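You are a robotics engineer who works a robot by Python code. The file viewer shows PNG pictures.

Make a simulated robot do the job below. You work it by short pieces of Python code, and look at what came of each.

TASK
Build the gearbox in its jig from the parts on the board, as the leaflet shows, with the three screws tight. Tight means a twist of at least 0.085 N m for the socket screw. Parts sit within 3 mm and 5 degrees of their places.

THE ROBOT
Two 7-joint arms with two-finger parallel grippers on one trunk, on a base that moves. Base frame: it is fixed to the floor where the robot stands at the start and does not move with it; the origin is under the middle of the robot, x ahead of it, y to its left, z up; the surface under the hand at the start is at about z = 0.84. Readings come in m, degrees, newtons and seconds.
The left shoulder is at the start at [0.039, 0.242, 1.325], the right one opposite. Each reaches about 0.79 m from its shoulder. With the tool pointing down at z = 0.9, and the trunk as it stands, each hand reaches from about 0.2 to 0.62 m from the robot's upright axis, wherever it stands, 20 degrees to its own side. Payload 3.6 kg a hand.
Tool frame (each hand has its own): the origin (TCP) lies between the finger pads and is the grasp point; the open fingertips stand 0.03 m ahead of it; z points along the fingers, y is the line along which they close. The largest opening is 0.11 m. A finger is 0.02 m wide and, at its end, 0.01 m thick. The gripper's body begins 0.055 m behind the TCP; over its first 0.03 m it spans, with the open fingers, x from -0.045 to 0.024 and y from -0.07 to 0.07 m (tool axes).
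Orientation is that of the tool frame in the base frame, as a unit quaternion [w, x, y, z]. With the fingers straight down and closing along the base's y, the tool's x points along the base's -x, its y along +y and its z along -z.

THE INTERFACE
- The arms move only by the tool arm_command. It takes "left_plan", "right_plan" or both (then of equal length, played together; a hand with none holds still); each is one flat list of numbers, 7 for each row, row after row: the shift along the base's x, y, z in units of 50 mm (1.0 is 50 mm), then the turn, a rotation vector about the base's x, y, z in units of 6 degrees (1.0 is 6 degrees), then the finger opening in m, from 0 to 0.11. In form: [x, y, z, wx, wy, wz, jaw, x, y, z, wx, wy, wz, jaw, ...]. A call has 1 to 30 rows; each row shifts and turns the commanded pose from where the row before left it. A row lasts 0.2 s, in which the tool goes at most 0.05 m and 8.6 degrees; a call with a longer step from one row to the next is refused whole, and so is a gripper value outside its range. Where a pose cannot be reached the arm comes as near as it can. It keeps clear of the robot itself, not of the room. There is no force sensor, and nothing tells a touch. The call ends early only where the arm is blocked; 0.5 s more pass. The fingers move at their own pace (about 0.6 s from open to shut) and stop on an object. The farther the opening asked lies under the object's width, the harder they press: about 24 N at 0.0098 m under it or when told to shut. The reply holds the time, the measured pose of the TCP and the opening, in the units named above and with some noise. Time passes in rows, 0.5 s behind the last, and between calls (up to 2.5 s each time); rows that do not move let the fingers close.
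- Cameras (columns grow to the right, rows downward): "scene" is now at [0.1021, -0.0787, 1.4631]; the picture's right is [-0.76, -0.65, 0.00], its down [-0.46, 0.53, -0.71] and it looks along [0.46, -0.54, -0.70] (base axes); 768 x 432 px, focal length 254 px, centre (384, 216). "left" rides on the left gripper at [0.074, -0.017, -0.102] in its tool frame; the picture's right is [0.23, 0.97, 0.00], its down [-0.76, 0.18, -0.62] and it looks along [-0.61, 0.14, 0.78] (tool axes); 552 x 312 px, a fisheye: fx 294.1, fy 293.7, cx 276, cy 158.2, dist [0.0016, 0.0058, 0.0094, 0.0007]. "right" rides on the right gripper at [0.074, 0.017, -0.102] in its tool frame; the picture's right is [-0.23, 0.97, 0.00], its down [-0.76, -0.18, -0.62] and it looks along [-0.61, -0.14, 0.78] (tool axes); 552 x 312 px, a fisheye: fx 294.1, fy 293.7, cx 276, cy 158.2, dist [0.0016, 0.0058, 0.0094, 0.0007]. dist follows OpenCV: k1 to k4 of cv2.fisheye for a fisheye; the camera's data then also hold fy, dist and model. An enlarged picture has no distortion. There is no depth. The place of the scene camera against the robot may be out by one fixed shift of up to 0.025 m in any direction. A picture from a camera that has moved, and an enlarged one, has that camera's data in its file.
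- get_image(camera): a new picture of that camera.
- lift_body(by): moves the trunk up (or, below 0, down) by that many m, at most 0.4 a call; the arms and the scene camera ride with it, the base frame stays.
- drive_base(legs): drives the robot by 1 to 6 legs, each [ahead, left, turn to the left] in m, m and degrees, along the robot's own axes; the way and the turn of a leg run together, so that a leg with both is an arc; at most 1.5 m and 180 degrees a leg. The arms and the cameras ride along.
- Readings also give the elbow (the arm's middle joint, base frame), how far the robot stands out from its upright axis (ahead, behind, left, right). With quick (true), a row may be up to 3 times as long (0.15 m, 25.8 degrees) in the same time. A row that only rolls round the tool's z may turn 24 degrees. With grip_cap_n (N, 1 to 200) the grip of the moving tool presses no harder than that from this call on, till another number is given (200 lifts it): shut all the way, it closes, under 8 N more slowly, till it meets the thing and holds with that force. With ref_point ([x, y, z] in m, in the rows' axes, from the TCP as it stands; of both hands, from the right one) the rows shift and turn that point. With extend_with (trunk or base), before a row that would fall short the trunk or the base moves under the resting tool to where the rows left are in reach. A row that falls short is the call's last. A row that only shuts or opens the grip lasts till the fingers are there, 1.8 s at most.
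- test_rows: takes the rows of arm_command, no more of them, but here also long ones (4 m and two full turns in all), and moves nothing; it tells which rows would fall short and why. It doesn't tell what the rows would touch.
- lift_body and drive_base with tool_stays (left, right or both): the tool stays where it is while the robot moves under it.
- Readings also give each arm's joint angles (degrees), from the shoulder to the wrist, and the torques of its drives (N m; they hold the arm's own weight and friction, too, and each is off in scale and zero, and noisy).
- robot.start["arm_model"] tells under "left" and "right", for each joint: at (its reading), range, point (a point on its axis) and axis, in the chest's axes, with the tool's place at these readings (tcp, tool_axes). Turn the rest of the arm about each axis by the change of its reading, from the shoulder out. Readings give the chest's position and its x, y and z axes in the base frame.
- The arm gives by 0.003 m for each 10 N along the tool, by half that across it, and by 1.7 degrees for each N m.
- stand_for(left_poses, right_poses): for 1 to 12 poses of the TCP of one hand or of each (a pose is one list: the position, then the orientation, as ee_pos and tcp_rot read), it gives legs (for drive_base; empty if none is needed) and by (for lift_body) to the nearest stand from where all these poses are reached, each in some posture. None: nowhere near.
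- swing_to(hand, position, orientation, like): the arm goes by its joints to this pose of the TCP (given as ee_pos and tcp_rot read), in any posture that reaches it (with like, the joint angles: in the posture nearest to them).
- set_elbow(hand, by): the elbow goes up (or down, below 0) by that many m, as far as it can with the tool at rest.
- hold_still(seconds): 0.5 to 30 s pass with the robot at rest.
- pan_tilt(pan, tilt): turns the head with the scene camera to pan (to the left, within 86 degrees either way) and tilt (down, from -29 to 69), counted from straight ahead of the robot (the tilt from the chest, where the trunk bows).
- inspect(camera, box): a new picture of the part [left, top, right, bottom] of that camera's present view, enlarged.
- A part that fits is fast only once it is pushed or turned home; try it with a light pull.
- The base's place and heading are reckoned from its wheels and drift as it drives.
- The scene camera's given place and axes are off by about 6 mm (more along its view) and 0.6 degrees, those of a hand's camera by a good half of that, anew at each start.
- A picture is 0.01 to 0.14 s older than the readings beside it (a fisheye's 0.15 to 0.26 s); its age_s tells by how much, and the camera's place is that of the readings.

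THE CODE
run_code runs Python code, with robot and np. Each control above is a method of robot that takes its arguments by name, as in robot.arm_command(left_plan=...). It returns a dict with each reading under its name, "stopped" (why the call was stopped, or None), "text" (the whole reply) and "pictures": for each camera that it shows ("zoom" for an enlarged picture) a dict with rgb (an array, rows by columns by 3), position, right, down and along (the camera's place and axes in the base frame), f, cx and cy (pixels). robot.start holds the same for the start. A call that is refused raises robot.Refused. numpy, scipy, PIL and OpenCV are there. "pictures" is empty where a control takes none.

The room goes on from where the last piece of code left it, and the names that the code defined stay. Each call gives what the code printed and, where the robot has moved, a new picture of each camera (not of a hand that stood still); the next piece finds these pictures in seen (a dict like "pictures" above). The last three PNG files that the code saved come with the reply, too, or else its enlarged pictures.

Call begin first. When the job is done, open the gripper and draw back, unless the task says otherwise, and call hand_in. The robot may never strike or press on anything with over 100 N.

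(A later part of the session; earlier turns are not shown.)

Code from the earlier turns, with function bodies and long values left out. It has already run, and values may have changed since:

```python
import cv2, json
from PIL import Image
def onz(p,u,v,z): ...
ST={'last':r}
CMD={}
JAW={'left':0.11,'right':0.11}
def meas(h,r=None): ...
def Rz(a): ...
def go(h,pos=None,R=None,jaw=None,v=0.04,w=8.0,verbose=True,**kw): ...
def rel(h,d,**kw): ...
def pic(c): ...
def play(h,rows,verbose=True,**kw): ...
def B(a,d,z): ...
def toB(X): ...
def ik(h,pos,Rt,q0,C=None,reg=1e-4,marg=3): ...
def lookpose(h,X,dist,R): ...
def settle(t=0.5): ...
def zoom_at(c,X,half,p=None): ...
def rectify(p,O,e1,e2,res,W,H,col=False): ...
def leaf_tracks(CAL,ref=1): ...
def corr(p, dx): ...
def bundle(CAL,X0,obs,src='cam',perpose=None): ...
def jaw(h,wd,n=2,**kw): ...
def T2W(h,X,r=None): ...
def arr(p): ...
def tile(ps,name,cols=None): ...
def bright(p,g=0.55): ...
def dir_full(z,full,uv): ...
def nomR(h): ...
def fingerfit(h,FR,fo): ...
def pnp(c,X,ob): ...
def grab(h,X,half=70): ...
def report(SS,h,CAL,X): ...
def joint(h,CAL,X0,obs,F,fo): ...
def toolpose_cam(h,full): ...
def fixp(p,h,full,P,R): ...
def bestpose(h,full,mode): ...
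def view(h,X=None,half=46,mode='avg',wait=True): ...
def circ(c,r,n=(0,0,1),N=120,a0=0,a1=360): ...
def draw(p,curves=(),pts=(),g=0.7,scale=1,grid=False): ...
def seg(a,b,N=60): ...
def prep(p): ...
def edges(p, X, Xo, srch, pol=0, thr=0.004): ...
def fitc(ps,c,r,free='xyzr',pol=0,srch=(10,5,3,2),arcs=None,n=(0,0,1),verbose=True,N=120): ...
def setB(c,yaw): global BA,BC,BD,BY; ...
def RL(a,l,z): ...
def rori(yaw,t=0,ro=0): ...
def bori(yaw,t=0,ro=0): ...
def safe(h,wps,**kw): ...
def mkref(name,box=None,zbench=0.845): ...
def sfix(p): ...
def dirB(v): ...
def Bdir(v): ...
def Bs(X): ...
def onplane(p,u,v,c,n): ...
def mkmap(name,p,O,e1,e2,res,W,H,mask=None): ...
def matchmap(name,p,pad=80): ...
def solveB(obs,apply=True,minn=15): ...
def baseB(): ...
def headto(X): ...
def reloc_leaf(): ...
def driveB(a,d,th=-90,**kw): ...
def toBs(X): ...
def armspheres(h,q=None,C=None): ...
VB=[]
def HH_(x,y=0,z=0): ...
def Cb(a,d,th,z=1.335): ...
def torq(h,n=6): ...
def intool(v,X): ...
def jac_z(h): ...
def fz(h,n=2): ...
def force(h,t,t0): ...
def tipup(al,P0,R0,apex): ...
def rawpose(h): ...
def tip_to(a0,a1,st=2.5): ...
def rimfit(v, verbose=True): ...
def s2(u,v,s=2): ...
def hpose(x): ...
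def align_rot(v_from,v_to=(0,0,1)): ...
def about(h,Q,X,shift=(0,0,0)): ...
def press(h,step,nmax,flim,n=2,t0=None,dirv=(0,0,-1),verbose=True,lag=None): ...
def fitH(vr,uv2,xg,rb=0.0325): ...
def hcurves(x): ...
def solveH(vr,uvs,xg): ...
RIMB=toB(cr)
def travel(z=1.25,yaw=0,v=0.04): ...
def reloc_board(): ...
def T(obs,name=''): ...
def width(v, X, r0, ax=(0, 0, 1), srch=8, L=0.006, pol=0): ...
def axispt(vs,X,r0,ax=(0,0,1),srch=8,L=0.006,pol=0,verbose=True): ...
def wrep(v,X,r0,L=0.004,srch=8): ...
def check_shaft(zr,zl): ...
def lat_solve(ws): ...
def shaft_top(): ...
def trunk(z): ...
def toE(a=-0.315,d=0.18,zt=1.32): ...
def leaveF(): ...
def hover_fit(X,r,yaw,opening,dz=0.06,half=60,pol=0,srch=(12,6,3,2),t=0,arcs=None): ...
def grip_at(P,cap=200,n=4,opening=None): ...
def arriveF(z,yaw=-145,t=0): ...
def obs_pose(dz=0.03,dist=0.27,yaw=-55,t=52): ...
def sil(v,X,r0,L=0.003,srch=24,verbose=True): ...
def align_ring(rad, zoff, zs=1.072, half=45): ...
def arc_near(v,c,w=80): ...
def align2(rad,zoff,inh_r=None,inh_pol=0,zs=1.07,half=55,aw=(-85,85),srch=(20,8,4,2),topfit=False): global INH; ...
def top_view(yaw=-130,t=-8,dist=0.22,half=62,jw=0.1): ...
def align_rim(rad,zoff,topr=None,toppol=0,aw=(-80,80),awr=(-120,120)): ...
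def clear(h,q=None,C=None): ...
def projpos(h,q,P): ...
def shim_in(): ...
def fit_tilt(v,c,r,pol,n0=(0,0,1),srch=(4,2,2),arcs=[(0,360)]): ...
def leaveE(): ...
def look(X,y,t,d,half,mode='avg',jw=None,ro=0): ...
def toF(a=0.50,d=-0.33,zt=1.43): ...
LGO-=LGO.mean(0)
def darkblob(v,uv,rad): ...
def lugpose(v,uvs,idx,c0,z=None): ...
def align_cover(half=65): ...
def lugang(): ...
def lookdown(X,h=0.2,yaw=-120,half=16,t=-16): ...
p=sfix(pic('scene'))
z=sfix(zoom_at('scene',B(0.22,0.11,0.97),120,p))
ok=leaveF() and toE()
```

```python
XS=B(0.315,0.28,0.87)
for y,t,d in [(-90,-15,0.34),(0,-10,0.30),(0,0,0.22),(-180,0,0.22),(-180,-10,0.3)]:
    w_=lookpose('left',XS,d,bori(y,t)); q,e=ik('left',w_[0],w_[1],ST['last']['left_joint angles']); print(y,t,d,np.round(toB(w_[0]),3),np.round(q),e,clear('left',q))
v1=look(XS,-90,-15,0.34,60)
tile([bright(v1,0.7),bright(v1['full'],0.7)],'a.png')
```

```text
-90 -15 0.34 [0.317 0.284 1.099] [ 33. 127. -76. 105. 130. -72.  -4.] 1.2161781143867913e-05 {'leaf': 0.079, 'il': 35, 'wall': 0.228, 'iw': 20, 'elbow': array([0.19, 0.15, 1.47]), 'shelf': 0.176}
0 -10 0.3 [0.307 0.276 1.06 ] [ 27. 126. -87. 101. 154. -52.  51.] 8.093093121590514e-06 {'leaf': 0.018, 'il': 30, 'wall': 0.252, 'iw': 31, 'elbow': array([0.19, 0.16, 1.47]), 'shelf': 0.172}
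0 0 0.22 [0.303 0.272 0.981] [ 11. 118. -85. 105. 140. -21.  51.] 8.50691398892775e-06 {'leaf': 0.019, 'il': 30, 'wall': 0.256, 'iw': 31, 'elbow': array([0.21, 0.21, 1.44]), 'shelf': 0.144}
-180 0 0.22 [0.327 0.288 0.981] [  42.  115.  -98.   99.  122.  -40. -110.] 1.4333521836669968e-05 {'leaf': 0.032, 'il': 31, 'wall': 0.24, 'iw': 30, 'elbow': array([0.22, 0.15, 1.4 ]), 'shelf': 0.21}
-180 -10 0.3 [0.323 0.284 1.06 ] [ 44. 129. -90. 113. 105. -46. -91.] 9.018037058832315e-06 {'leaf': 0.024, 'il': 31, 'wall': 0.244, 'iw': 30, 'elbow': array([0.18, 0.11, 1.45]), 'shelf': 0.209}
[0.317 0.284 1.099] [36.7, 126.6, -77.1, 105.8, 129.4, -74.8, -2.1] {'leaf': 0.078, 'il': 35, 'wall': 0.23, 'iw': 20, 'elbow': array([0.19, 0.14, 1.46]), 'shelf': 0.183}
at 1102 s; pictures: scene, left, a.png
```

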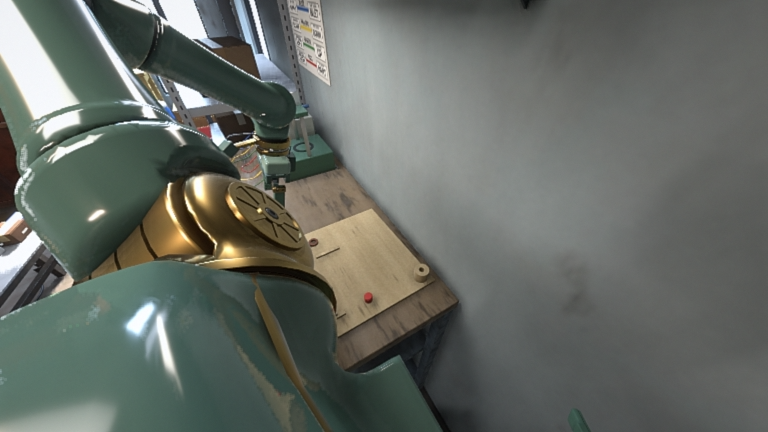

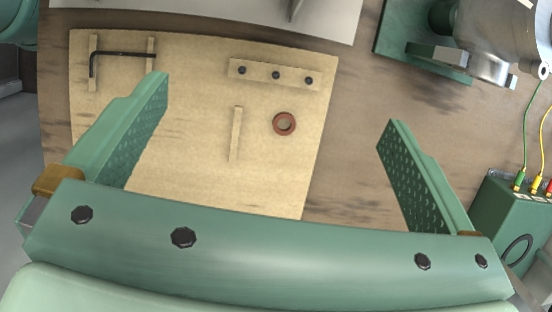

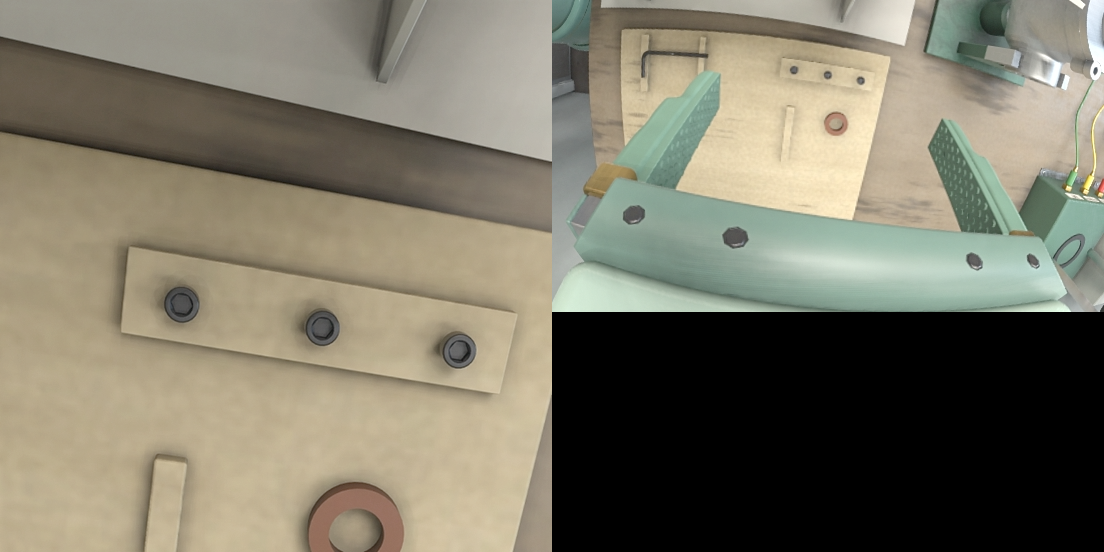

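```python
for uv in [(181,304),(322,328),(458,350)]: print(np.round(toB(onz(v1,*uv,0.875)),4))
q0=ST['last']['left_joint angles']
for y,t,d in [(-180,25,0.22),(-200,20,0.22),(-225,20,0.22),(-270,15,0.22),(-270,0,0.22),(-270,30,0.22),(-135,0,0.25)]:
    w_=lookpose('left',XS,d,bori(y,t)); q=q0.copy() if hasattr(q0,'copy') else q0; q=np.array(q0,float); q[6]=q0[6]+(y+90); q,e=ik('left',w_[0],w_[1],q); print(y,t,d,np.round(toB(w_[0]),3),np.round(q),round(e,4),clear('left',q))
```

```text
[0.2889 0.2865 0.875 ]
[0.3277 0.2848 0.875 ]
[0.3662 0.2827 0.875 ]
-180 25 0.22 [0.373 0.288 0.966] [ 101.  101. -143.   52.  161.  -92. -127.] 0.0 {'leaf': 0.044, 'il': 31, 'wall': 0.24, 'iw': 30, 'elbow': array([0.23, 0.18, 1.29]), 'shelf': 0.23}
-200 20 0.22 [0.359 0.304 0.97 ] [  39.   99.  -94.   66.  159.  -76. -145.] 0.0 {'leaf': 0.065, 'il': 31, 'wall': 0.218, 'iw': 30, 'elbow': array([0.23, 0.21, 1.34]), 'shelf': 0.218}
-225 20 0.22 [0.344 0.32  0.97 ] [  36.   99.  -84.   73.  144.  -77. -154.] 0.0 {'leaf': 0.098, 'il': 31, 'wall': 0.187, 'iw': 33, 'elbow': array([0.23, 0.21, 1.34]), 'shelf': 0.213}
-270 15 0.22 [0.307 0.32  0.974] [  75.  108. -110.   97.  110.  -79. -169.] 0.0 {'leaf': 0.108, 'il': 15, 'wall': 0.146, 'iw': 33, 'elbow': array([0.23, 0.15, 1.33]), 'shelf': 0.228}
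-270 0 0.22 [0.307 0.292 0.981] [ 141.  144. -119.  103.   99. -127. -169.] 0.0039 {'leaf': -0.002, 'il': 14, 'wall': 0.198, 'iw': 33, 'elbow': array([0.12, 0.08, 1.14]), 'shelf': 0.23}
-270 30 0.22 [0.307 0.346 0.96 ] [  28.   93.  -68.   85.  120.  -91. -162.] 0.0 {'leaf': 0.141, 'il': 13, 'wall': 0.102, 'iw': 33, 'elbow': array([0.24, 0.24, 1.32]), 'shelf': 0.221}
-135 0 0.25 [0.335 0.268 1.009] [  49.  121. -100.   99.  124.  -47.  -67.] 0.0 {'leaf': -0.01, 'il': 33, 'wall': 0.274, 'iw': 30, 'elbow': array([0.2 , 0.12, 1.41]), 'shelf': 0.218}
at 1102 s; pictures: none, as the robot has not moved
```

```python
XS=B(0.3277,0.2848,0.868)
r=safe('left',[(B(0.33,0.36,1.09),bori(-120,0)),(B(0.34,0.35,1.05),bori(-200,10))],v=0.03); print(ST['last']['left_joint angles'],clear('left'))
v2=look(XS,-215,22,0.21,62)
if v2: tile([bright(v2,0.6),bright(v2['full'],0.7)],'a.png')
```

```text
left t=1105.4 pos=[ 0.6264 -0.521   1.0508] err_mm=[-0.4 -0.1  0.8] rot_err=[-0.28  0.09 -0.17] grip=0.11 q=[66.5, 112.1, -91.7, 87.2, 134.0, -85.1, -116.7] stop=None
[66.5, 112.1, -91.7, 87.2, 134.0, -85.1, -116.7] {'leaf': 0.089, 'il': 31, 'wall': 0.178, 'iw': 30, 'elbow': array([0.22, 0.14, 1.36]), 'shelf': 0.228}
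[0.361 0.318 0.959] [65.0, 95.4, -110.8, 61.4, 149.4, -85.7, -148.3] {'leaf': 0.093, 'il': 31, 'wall': 0.204, 'iw': 30, 'elbow': array([0.23, 0.22, 1.31]), 'shelf': 0.229}
at 1107 s; pictures: scene, left, a.png
```

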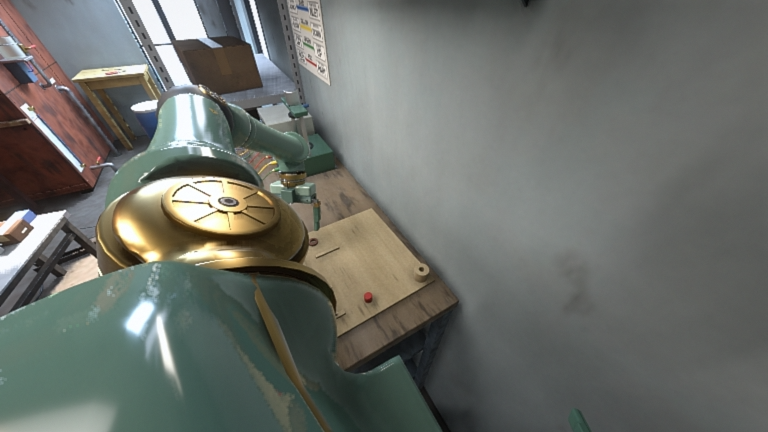

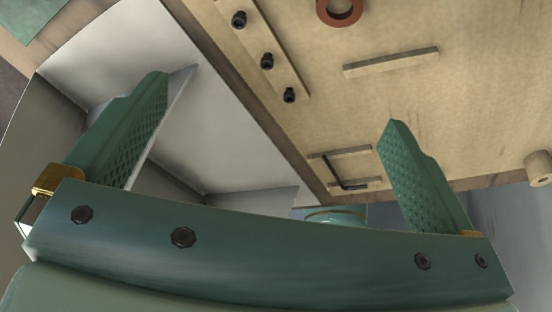

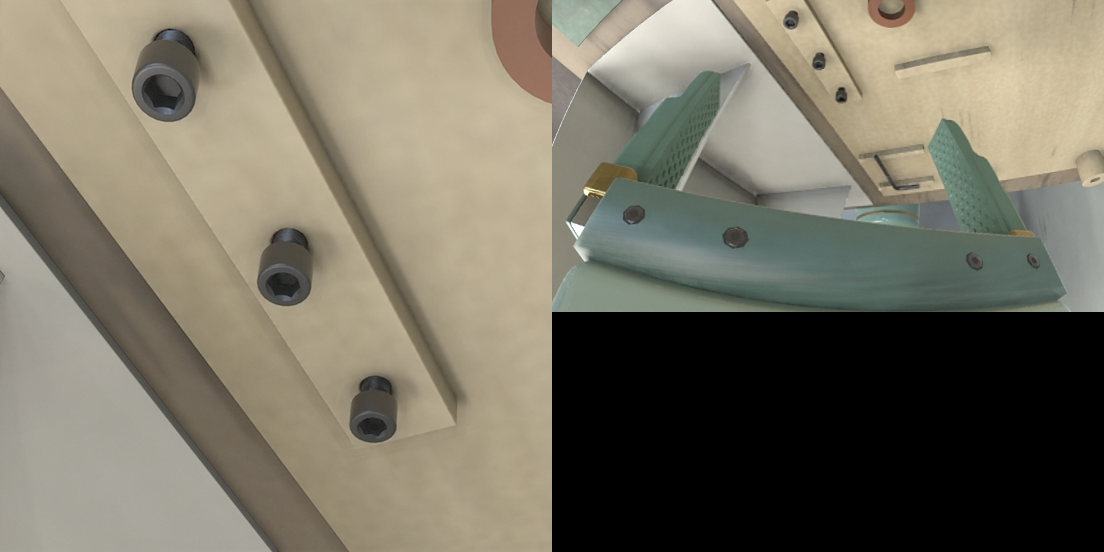

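```python
SC=[]
for uv1,uv2 in [((181,304),(372.5,425)),((322,328),(284.5,285)),((458,350),(163.5,93))]:
    SC.append(T([(v1,*uv1),(v2,*uv2)]))
z2=view('left',SC[2]-[0,0,0.005],18)
c,r_=fitc(z2,SC[2],0.0045,free='xyr',srch=(12,6,3))
cur=[circ(c,r_)]+[circ(c-[0,0,h_],0.005) for h_ in (0.0005,0.006,0.008,0.01)]+[circ(c-[0,0,h_],0.003) for h_ in (0.012,0.016)]
tile([draw(z2,[],g=0.5),draw(z2,cur,g=0.5)],'a.png')
# bar corners
T([(v1,121,332),(v2,456,425)],'bar corner top')
```

```text
[0.2887 0.2877 0.8652] [0.18, 0.18]
 [0.3286 0.2859 0.8659] [0.04, 0.04]
 [0.3682 0.2838 0.8658] [0.03, 0.03]
circle [ 0.6715 -0.4645  0.8658] dia mm 9.56 med px [0.24] n [101]
bar corner top [0.2729 0.3003 0.8552] [0.16, 0.16]
at 1108 s; pictures: scene, a.png
```

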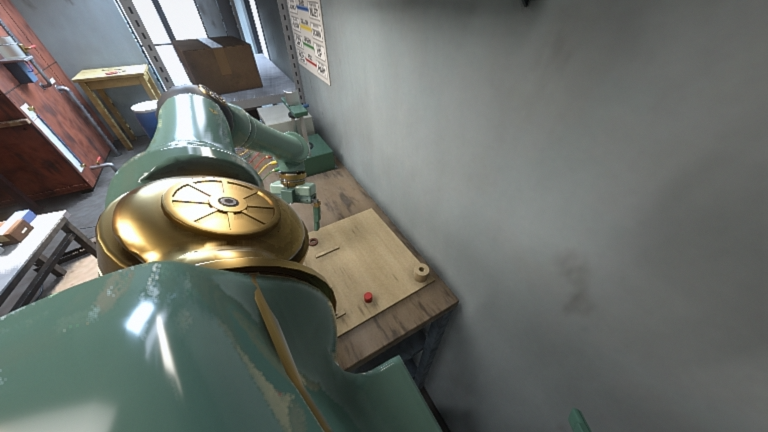

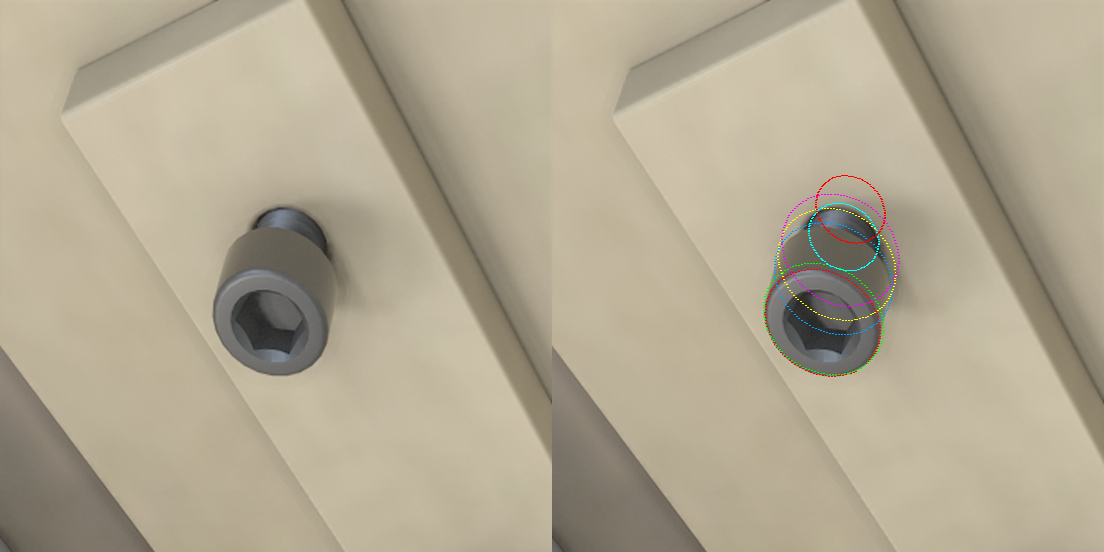

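```python
SCB=[toB(x) for x in SC]
Y=-215
for z in (0.94,0.891):
    q,e=ik('left',np.r_[SC[2][:2],z],bori(Y),ST['last']['left_joint angles']); print(np.round(q),e,clear('left',q))
X=SC[2].copy(); X[2]=0.8665
res=hover_fit(X,0.0048,Y,0.026,dz=0.06,half=22,srch=(16,8,3,2))
c,c2,v=res; print(ST['last']['left_joint angles'])
tile([draw(v,[circ(c,0.0048)],g=0.55),bright(v['full'],0.7)],'a.png')
```

```text
[  55.  108. -110.   83.  130.  -43. -156.] 1.1969806002966779e-05 {'leaf': 0.047, 'il': 23, 'wall': 0.253, 'iw': 30, 'elbow': array([0.23, 0.16, 1.35]), 'shelf': 0.227}
[  62.  100. -124.   76.  135.  -36. -163.] 1.1990732403250171e-05 {'leaf': 0.033, 'il': 17, 'wall': 0.253, 'iw': 30, 'elbow': array([0.23, 0.19, 1.32]), 'shelf': 0.23}
circle [ 0.6727 -0.4647  0.8665] dia mm 9.6 med px [0.48] n [109]
shift [ 1.2 -0.2  0. ] free-z [-0.7 -0.2 -1.6] {'leaf': 0.041, 'il': 18, 'wall': 0.254, 'iw': 30, 'elbow': array([0.23, 0.15, 1.33]), 'shelf': 0.23}
[72.3, 108.4, -122.2, 81.7, 122.4, -47.4, -151.2]
at 1110 s; pictures: scene, left, a.png
```

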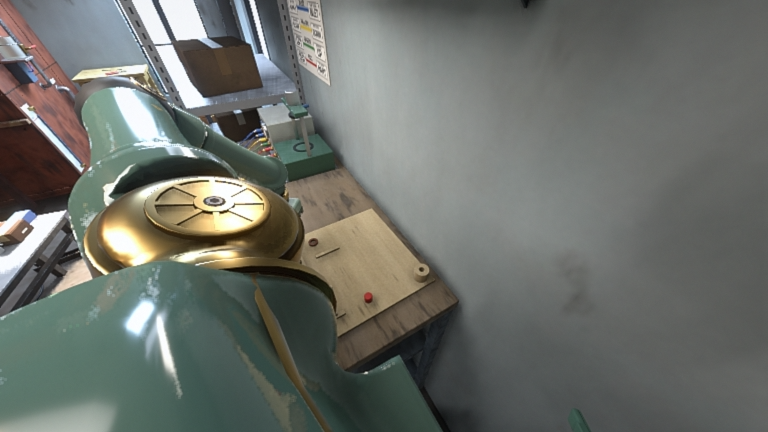

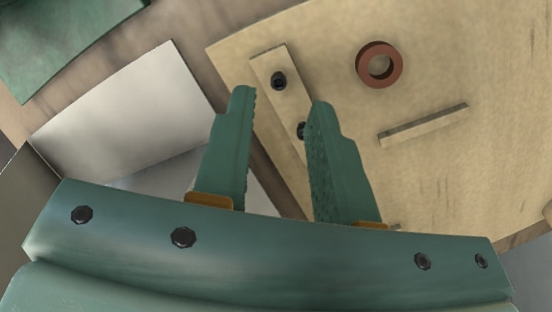

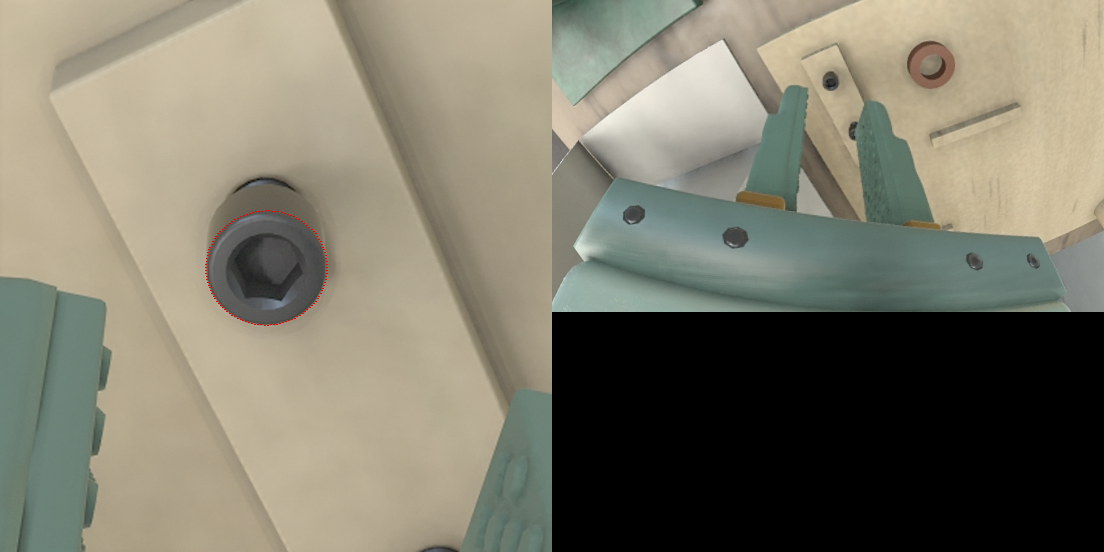

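```python
P=np.r_[c[:2],0.8665+0.024]
go('left',P+[0,0,0.008],v=0.012,verbose=False); go('left',P,v=0.003); print(clear('left'))
v=view('left',c,22,mode='cmd'); c3,r3=fitc(v,c,0.0048,free='xy',srch=(16,8,3,2)); print(np.round(intool(v,c3)*1000,2))
fitc(v,c3,0.0048,free='xyr',srch=(3,2))
tile([draw(v,[circ(c3,0.0048)],g=0.55),bright(v['full'],0.7)],'a.png')
```

```text
left t=1111.5 pos=[ 0.6717 -0.4652  0.8919] err_mm=[-1.  -0.5  1.4] rot_err=[ 0.26  0.01 -0.08] grip=0.0265 q=[75.9, 101.8, -133.8, 75.7, 129.3, -39.7, -158.7] stop=None
{'leaf': 0.031, 'il': 17, 'wall': 0.253, 'iw': 30, 'elbow': array([0.23, 0.18, 1.31]), 'shelf': 0.228}
circle [ 0.6728 -0.4644  0.8665] dia mm 9.6 med px [0.5] n [101]
[-0.16 -0.25 24.  ]
circle [ 0.6727 -0.4643  0.8665] dia mm 9.41 med px [0.29] n [119]
at 1112 s; pictures: scene, left, a.png
```

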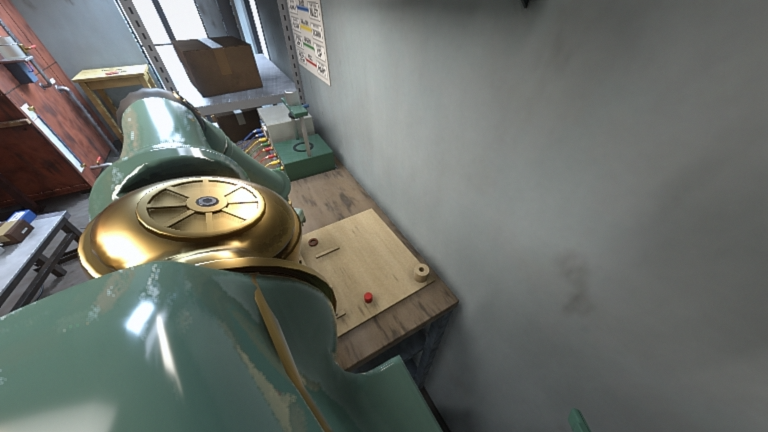

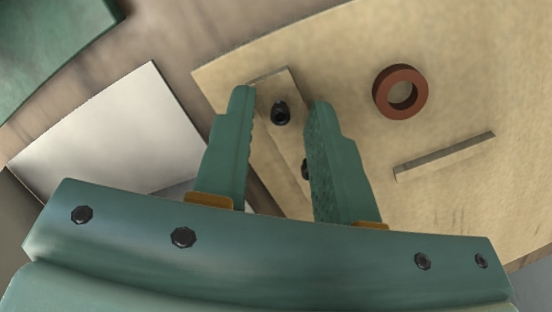

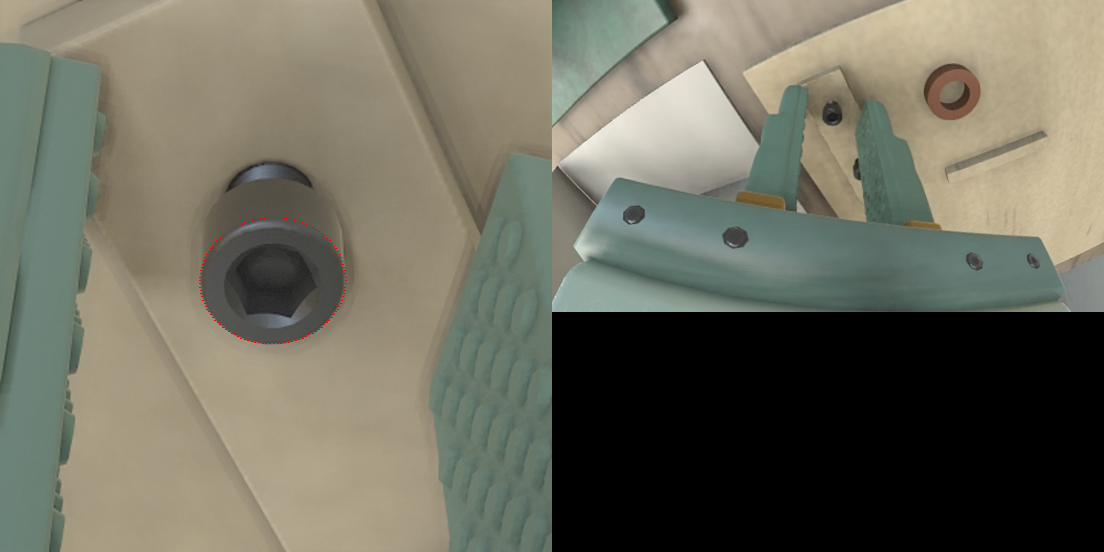

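```python
jaw('left',0.0,4,grip_cap_n=200); print('grip',ST['last']['left_grip_width'])
t0=torq('left',2)
rel('left',[0,0,0.004],v=0.002,verbose=False); print(np.round(force('left',torq('left',2),t0),1))
rel('left',[0,0,0.012],v=0.003,verbose=False); rel('left',[0,0,0.04],v=0.015)
X=CMD['left'][0]+CMD['left'][1].apply([0,0,0.024])
v=view('left',X,22,mode='cmd'); c3,r3=fitc(v,X,0.0047,free='xy',srch=(16,8,3,2)); print(np.round(intool(v,c3)*1000,2))
tile([draw(v,[circ(c3,0.0047)],g=0.55),bright(v['full'],0.7)],'a.png')
```

```text
grip 0.0086
[ 0.3  0.1 -2.4]
left t=1118.8 pos=[ 0.6709 -0.4635  0.9491] err_mm=[-1.8  1.2  2.6] rot_err=[ 0.1  -0.05 -0.08] grip=0.0086 q=[70.3, 111.2, -117.2, 84.3, 121.2, -50.8, -149.0] stop=None
circle [ 0.6729 -0.4646  0.9225] dia mm 9.4 med px [0.66] n [76]
[ 0.06 -0.16 24.  ]
at 1119 s; pictures: scene, left, a.png
```

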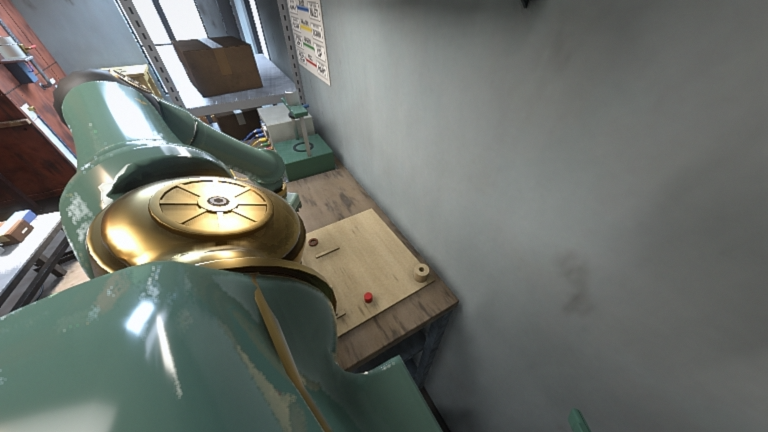

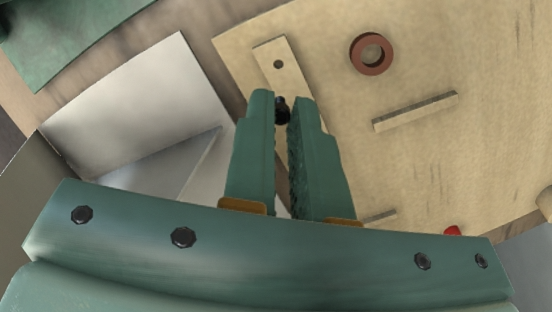

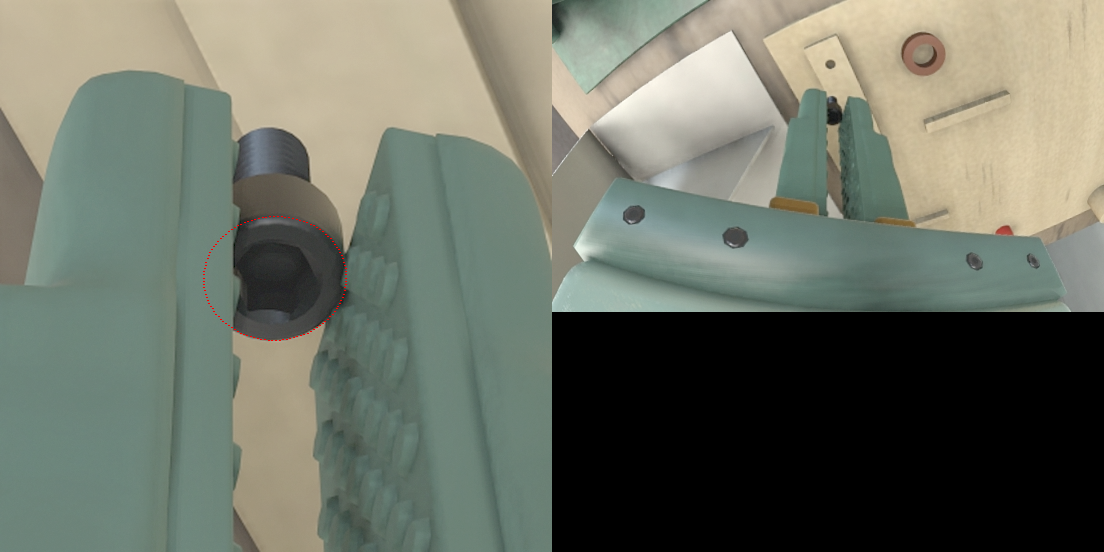

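```python
VS0=v
ok=leaveE() and toF(); print(ok,baseB(),ST['last']['left_grip_width'])
if ok:
    obs_pose(0.02); RIM=B(*RIMB); arriveF(1.15,yaw=-145); print(LGO)
```

```text
reloc n 451 shift mm [-7.3  1.7] yaw 0.5 med px 0.42
base in bench [  0.474   -0.434  -90.5659]
reloc n 363 shift mm [ 4. -4.] yaw 0.01 med px 0.14
base in bench [  0.4927  -0.3263 -90.2731]
True [  0.4927  -0.3263 -90.2731] 0.0085
left t=1153.5 pos=[ 0.8717 -0.3765  1.1515] err_mm=[-2.1  0.4  1.5] rot_err=[-0.02  0.11  0.22] grip=0.0086 q=[65.1, 12.6, -67.3, 80.1, 105.8, -125.1, 49.1] stop=None
[[-0.0317 -0.0307  0.    ]
 [ 0.0426 -0.012   0.    ]
 [-0.0109  0.0427  0.    ]]
at 1154 s; pictures: scene, right, left, 1844_zoom.png, 1849_zoom.png
```

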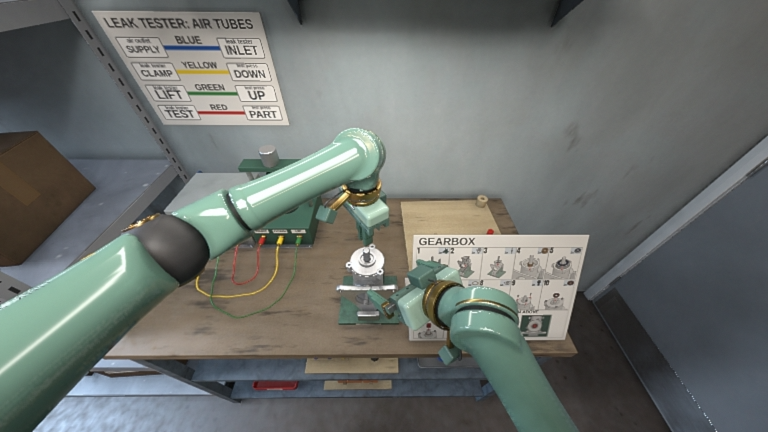

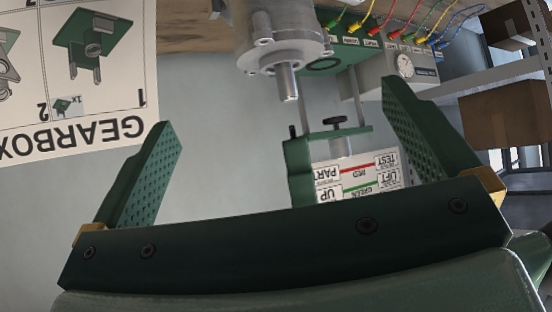

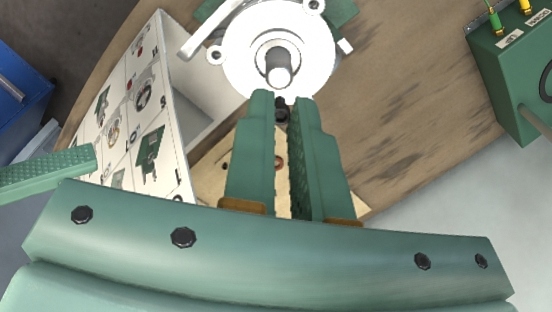

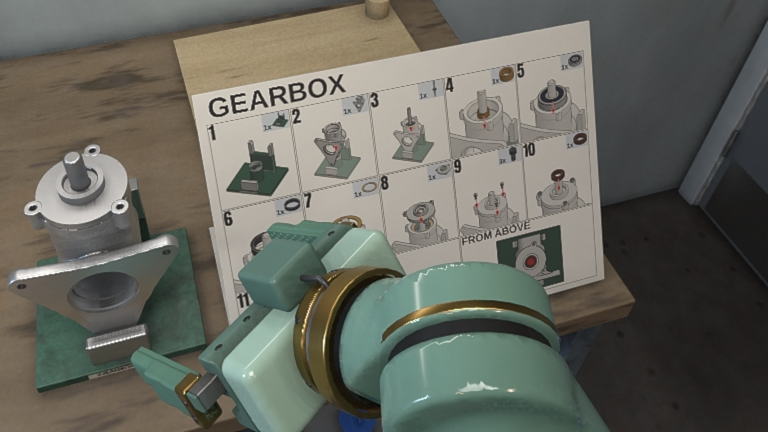

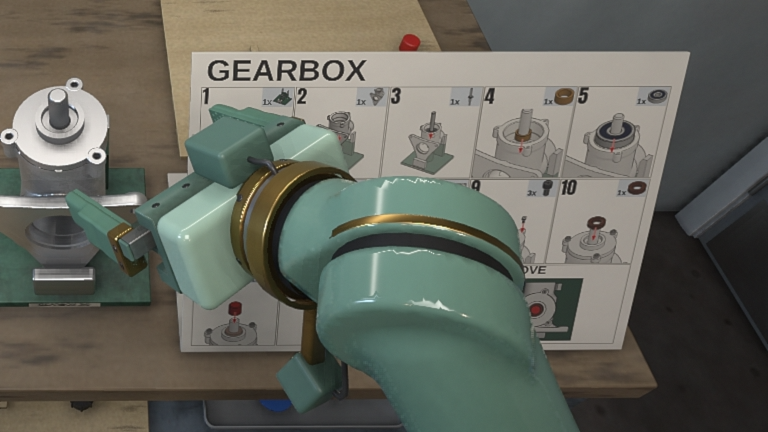

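```python
LUG=[B(RIMB[0]+o[0],RIMB[1]+o[1],1.048) for o in LGO]
X=T2W('left',[0,0,0.033])
vr=view('right',X,16)
P,R=meas('left'); 
ax=[seg(P+R.apply([0,0,0.024]),P+R.apply([0,0,0.042]))]+[circ(P+R.apply([0,0,z_]),0.003) for z_ in (0.030,0.042)]
vl=view('left',LUG[1],16,mode='cmd'); 
tile([draw(vr,ax,g=0.5),draw(vl,[circ(LUG[1],0.0075),circ(LUG[1],0.0032)],g=1.2)],'a.png')
print(np.round(toB(vr['position']),3)); print(np.round(toBs(armspheres('right')[-6:,:3]),3))
```

```text
[ 0.406 -0.069  1.138]
[[ 0.469 -0.038  1.182]
 [ 0.387  0.019  1.183]
 [ 0.435  0.001  1.198]
 [ 0.394 -0.087  1.133]
 [ 0.509  0.01   1.133]
 [ 0.419  0.074  1.133]]
at 1155 s; pictures: scene, a.png
```

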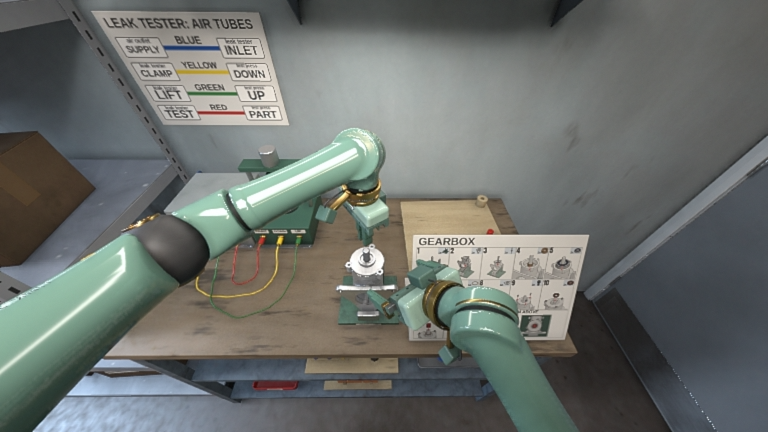

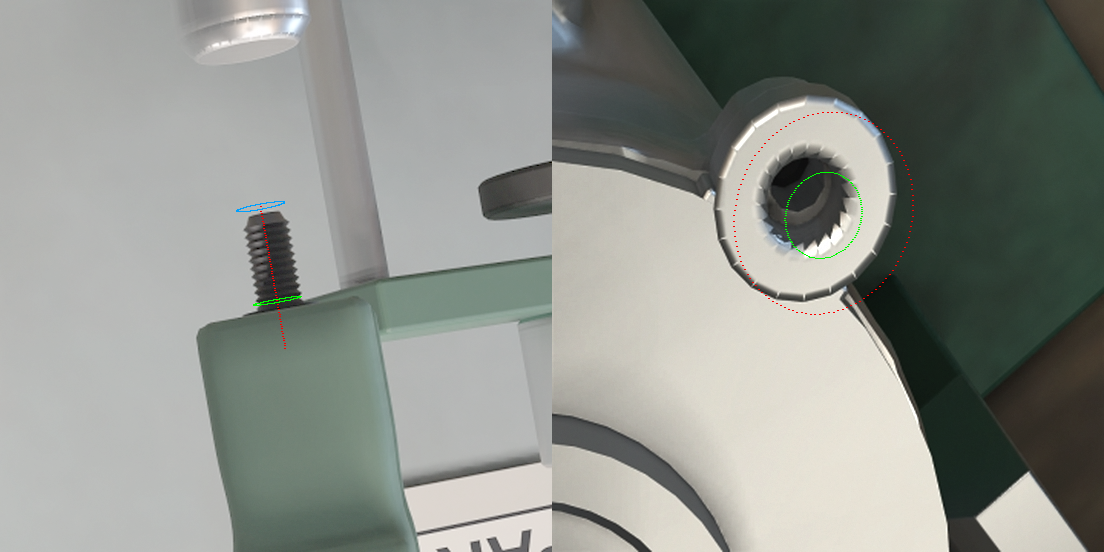

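```python
def lugfit(v,X,verbose=True):
    c,_=fitc(v,X,0.0074,free='xy',srch=(30,14,6,3,2),verbose=False)
    return c
c1,r1=fitc(vl,LUG[1],0.0074,free='xy',srch=(30,14,6,3,2)); c1,r1=fitc(vl,c1,0.0074,free='xyr',srch=(3,2))
print(np.round(dirB(c1-LUG[1])*1000,2))
Rr=bori(-145)
safe('left',[(np.r_[c1[:2],1.15],Rr),(np.r_[c1[:2],1.116],Rr)],v=0.015,verbose=False); go('left',np.r_[c1[:2],1.112],v=0.003)
vl=view('left',c1,20,mode='cmd'); c2,r2=fitc(vl,c1,r1,free='xy',srch=(14,6,3,2)); print(np.round(dirB(c2-c1)*1000,2))
vr=view('right',c1+[0,0,0.012],24)
tile([draw(vl,[circ(c2,r1),circ(c2,0.0042)],g=1.2),draw(vr,[circ(c2,r1)],g=0.8)],'a.png')
```

```text
circle [ 0.9178 -0.3743  1.048 ] dia mm 14.8 med px [0.42] n [105]
circle [ 0.9179 -0.3743  1.048 ] dia mm 14.84 med px [0.38] n [104]
[-0.63 -1.76  0.  ]
left t=1157.6 pos=[ 0.9176 -0.3742  1.1127] err_mm=[-0.3  0.1  0.7] rot_err=[-0.   -0.    0.22] grip=0.0086 q=[57.8, 19.6, -65.4, 86.2, 99.9, -122.0, 44.8] stop=None
circle [ 0.9173 -0.3746  1.048 ] dia mm 14.84 med px [0.73] n [98]
[-0.49  0.42  0.  ]
at 1159 s; pictures: scene, left, a.png
```

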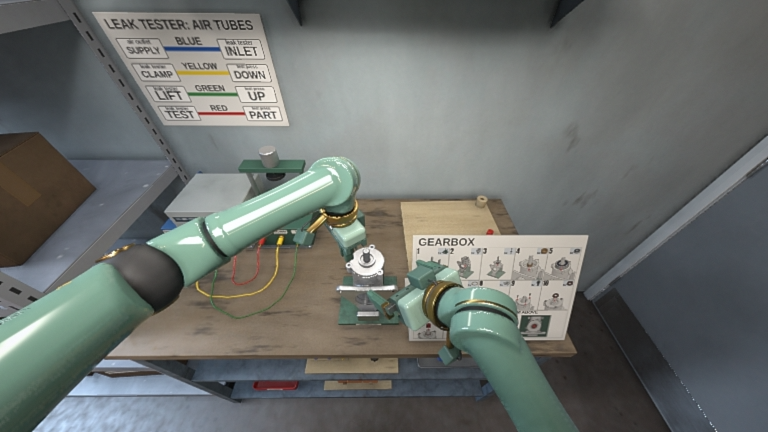

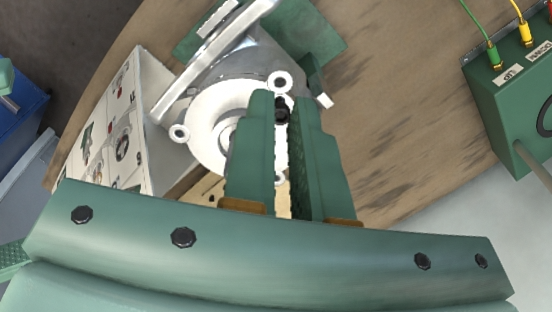

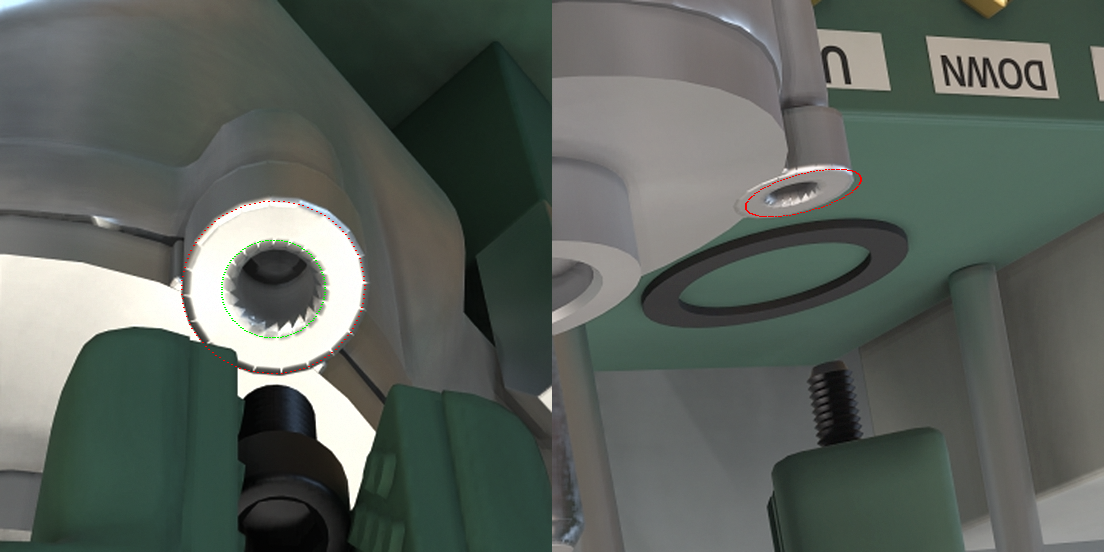

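```python
HL=c2.copy()
go('left',np.r_[HL[:2],1.104],v=0.004,verbose=False); go('left',np.r_[HL[:2],1.0925],v=0.003)
vl=view('left',HL,16,mode='cmd'); c3,_=fitc(vl,HL,r1,free='xy',srch=(6,3,2),arcs=None); print(np.round(dirB(c3-HL)*1000,2))
vr=view('right',HL+[0,0,0.004],14)
P,R=CMD['left']
tile([draw(vl,[circ(c3,r1),circ(P+R.apply([0,0,0.041]),0.003)],g=1.0),draw(vr,[],g=0.8)],'a.png')
```

```text
left t=1160.8 pos=[ 0.9174 -0.3753  1.0937] err_mm=[ 0.1 -0.7  1.2] rot_err=[0.11 0.02 0.22] grip=0.0086 q=[55.9, 18.8, -65.3, 84.2, 96.4, -119.4, 41.9] stop=None
circle [ 0.9175 -0.3742  1.048 ] dia mm 14.84 med px [0.78] n [79]
[ 0.09 -0.41  0.  ]
at 1162 s; pictures: scene, left, a.png
```

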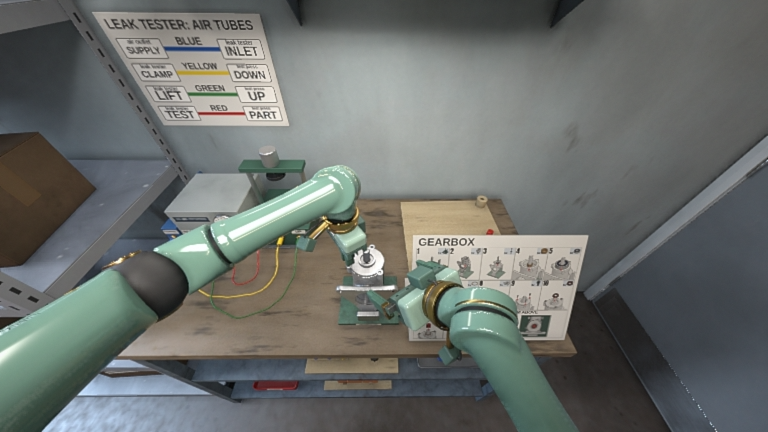

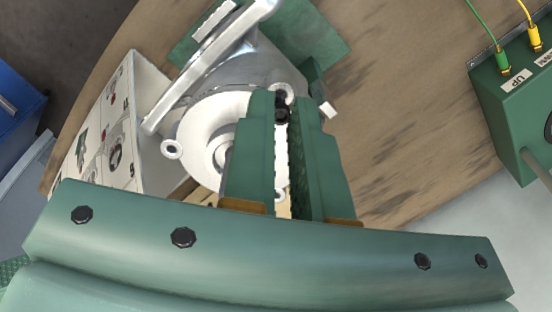

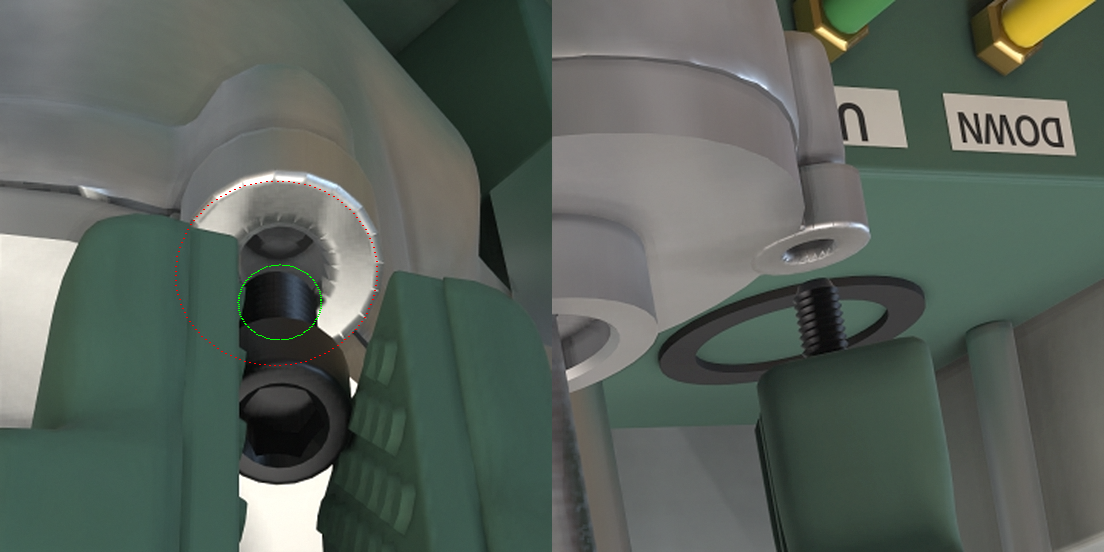

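```python
rel('left',[0,0,-0.001],verbose=False); t0=torq('left',4)
press('left',0.0015,3,4,t0=t0); press('left',0.001,10,4,t0=t0)
vl=view('left',HL,16,mode='cmd'); vr=view('right',HL+[0,0,0.004],14)
tile([draw(vl,[],g=1.0),draw(vr,[],g=0.8)],'a.png')
```

```text
1.09 err [-0.5 -1.1  1.1] F [-1.7  2.7 -2.5]
1.0885 err [ 1.  -0.2 -0.1] F [-0.   1.1 -0.5]
1.087 err [-0.7  1.2  3. ] F [ 0.8  0.1 -0.8]
1.086 err [-0.1  0.2  1.9] F [-0.4  0.9 -1.2]
1.085 err [-0.   0.5  1.1] F [ 0.2  1.2 -0.7]
1.084 err [0.8 1.4 1.4] F [-1.7  3.9 -3. ]
1.083 err [ 0.1 -0.8  1.2] F [-0.2  1.  -0.8]
1.082 err [0.1 0.5 0.9] F [1.3 0.5 0.2]
1.081 err [0.3 1.2 1.3] F [-1.8  5.  -3.8]
1.08 err [0.1 1.  2.3] F [ 1.3  3.7 -0.5]
1.079 err [0.1 1.2 3.3] F [2.  1.7 2.3]
1.078 err [0.1 1.2 4.3] F [ 3.5 -1.   6.2]
at 1183 s; pictures: scene, left, a.png
```

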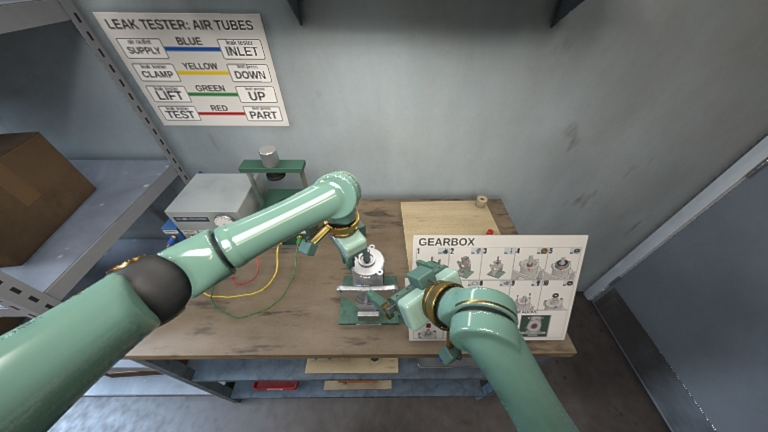

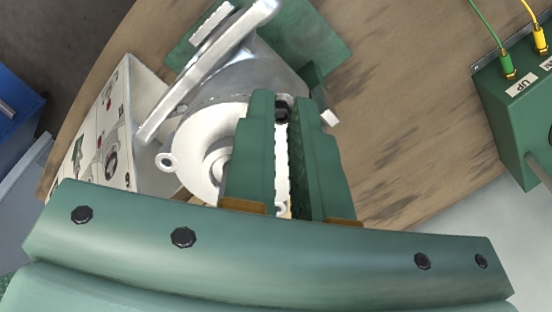

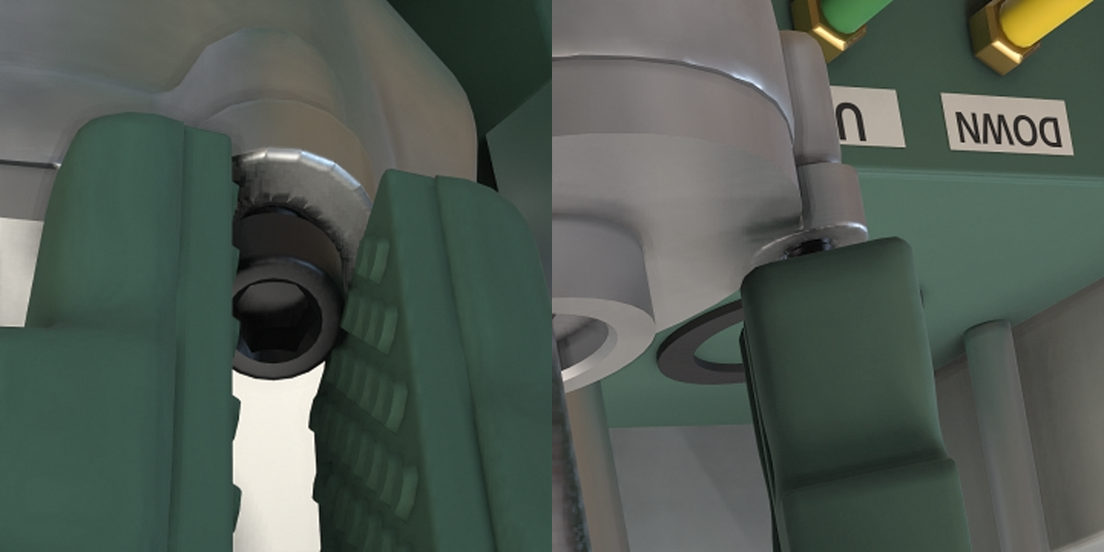

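```python
def spin(deg,dz=0.0,w=8.0,h='left',about_=None,verbose=False):
    n=int(np.ceil(abs(deg)/w-1e-9)); P,R=CMD[h]; rows=[]
    for i in range(n):
        if about_ is None: P1=P+[0,0,dz/n]
        else: P1=np.array(about_)+Rz(deg/n).apply(P-np.array(about_))+[0,0,dz/n]
        rows.append(list((P1-P)/0.05)+[0,0,deg/n/6,JAW[h]]); P=P1
    return play(h,rows,verbose=verbose)
def stat(t0,n=3,h='left'):
    A=[];Z=[]
    for _ in range(n):
        r=settle(0.5); A.append(r[h+'_joint torques']); Z.append(r[h+'_ee_pos'])
    t=np.mean(A,0); e=np.mean(Z,0)-CMD[h][0]
    print('zcmd %.4f zmeas %.4f'%(CMD[h][0][2],np.mean(Z,0)[2]),'e',np.round(dirB(e)*1000,1),'F',np.round(dirB(force(h,t,t0)),1),'j7',r[h+'_joint angles'][6],'t7 %.3f sd %.3f'%(t[6],np.std(np.array(A)[:,6])),'grip',r[h+'_grip_width'])
    return t
stat(t0,6); print(t0)
for k in range(4):
    spin(-48,-0.00013); stat(t0,4)
vl=view('left',HL,16,mode='cmd'); vr=view('right',HL+[0,0,0.004],14)
tile([draw(vl,[],g=1.0),draw(vr,[],g=0.8)],'a.png')
```

```text
zcmd 1.0780 zmeas 1.0823 e [0.1 1.2 4.3] F [2.4 1.4 4.1] j7 40.1 t7 0.085 sd 0.031 grip 0.0085
[16.0375 -1.1     5.7825  3.7475  0.045   0.06    0.0675]
zcmd 1.0779 zmeas 1.0821 e [0.1 1.5 4.2] F [2.4 3.3 5.8] j7 -7.7 t7 0.103 sd 0.029 grip 0.0085
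zcmd 1.0777 zmeas 1.0813 e [-0.2  0.9  3.6] F [-0.   5.5  1.8] j7 -55.7 t7 0.052 sd 0.019 grip 0.0088
zcmd 1.0776 zmeas 1.0811 e [-0.5  1.1  3.5] F [-0.5  7.3 -0.4] j7 -103.5 t7 0.048 sd 0.033 grip 0.0085
zcmd 1.0775 zmeas 1.0809 e [-0.4  0.7  3.4] F [-1.6  7.4  0. ] j7 -151.8 t7 0.062 sd 0.024 grip 0.0085
at 1202 s; pictures: scene, left, a.png
```

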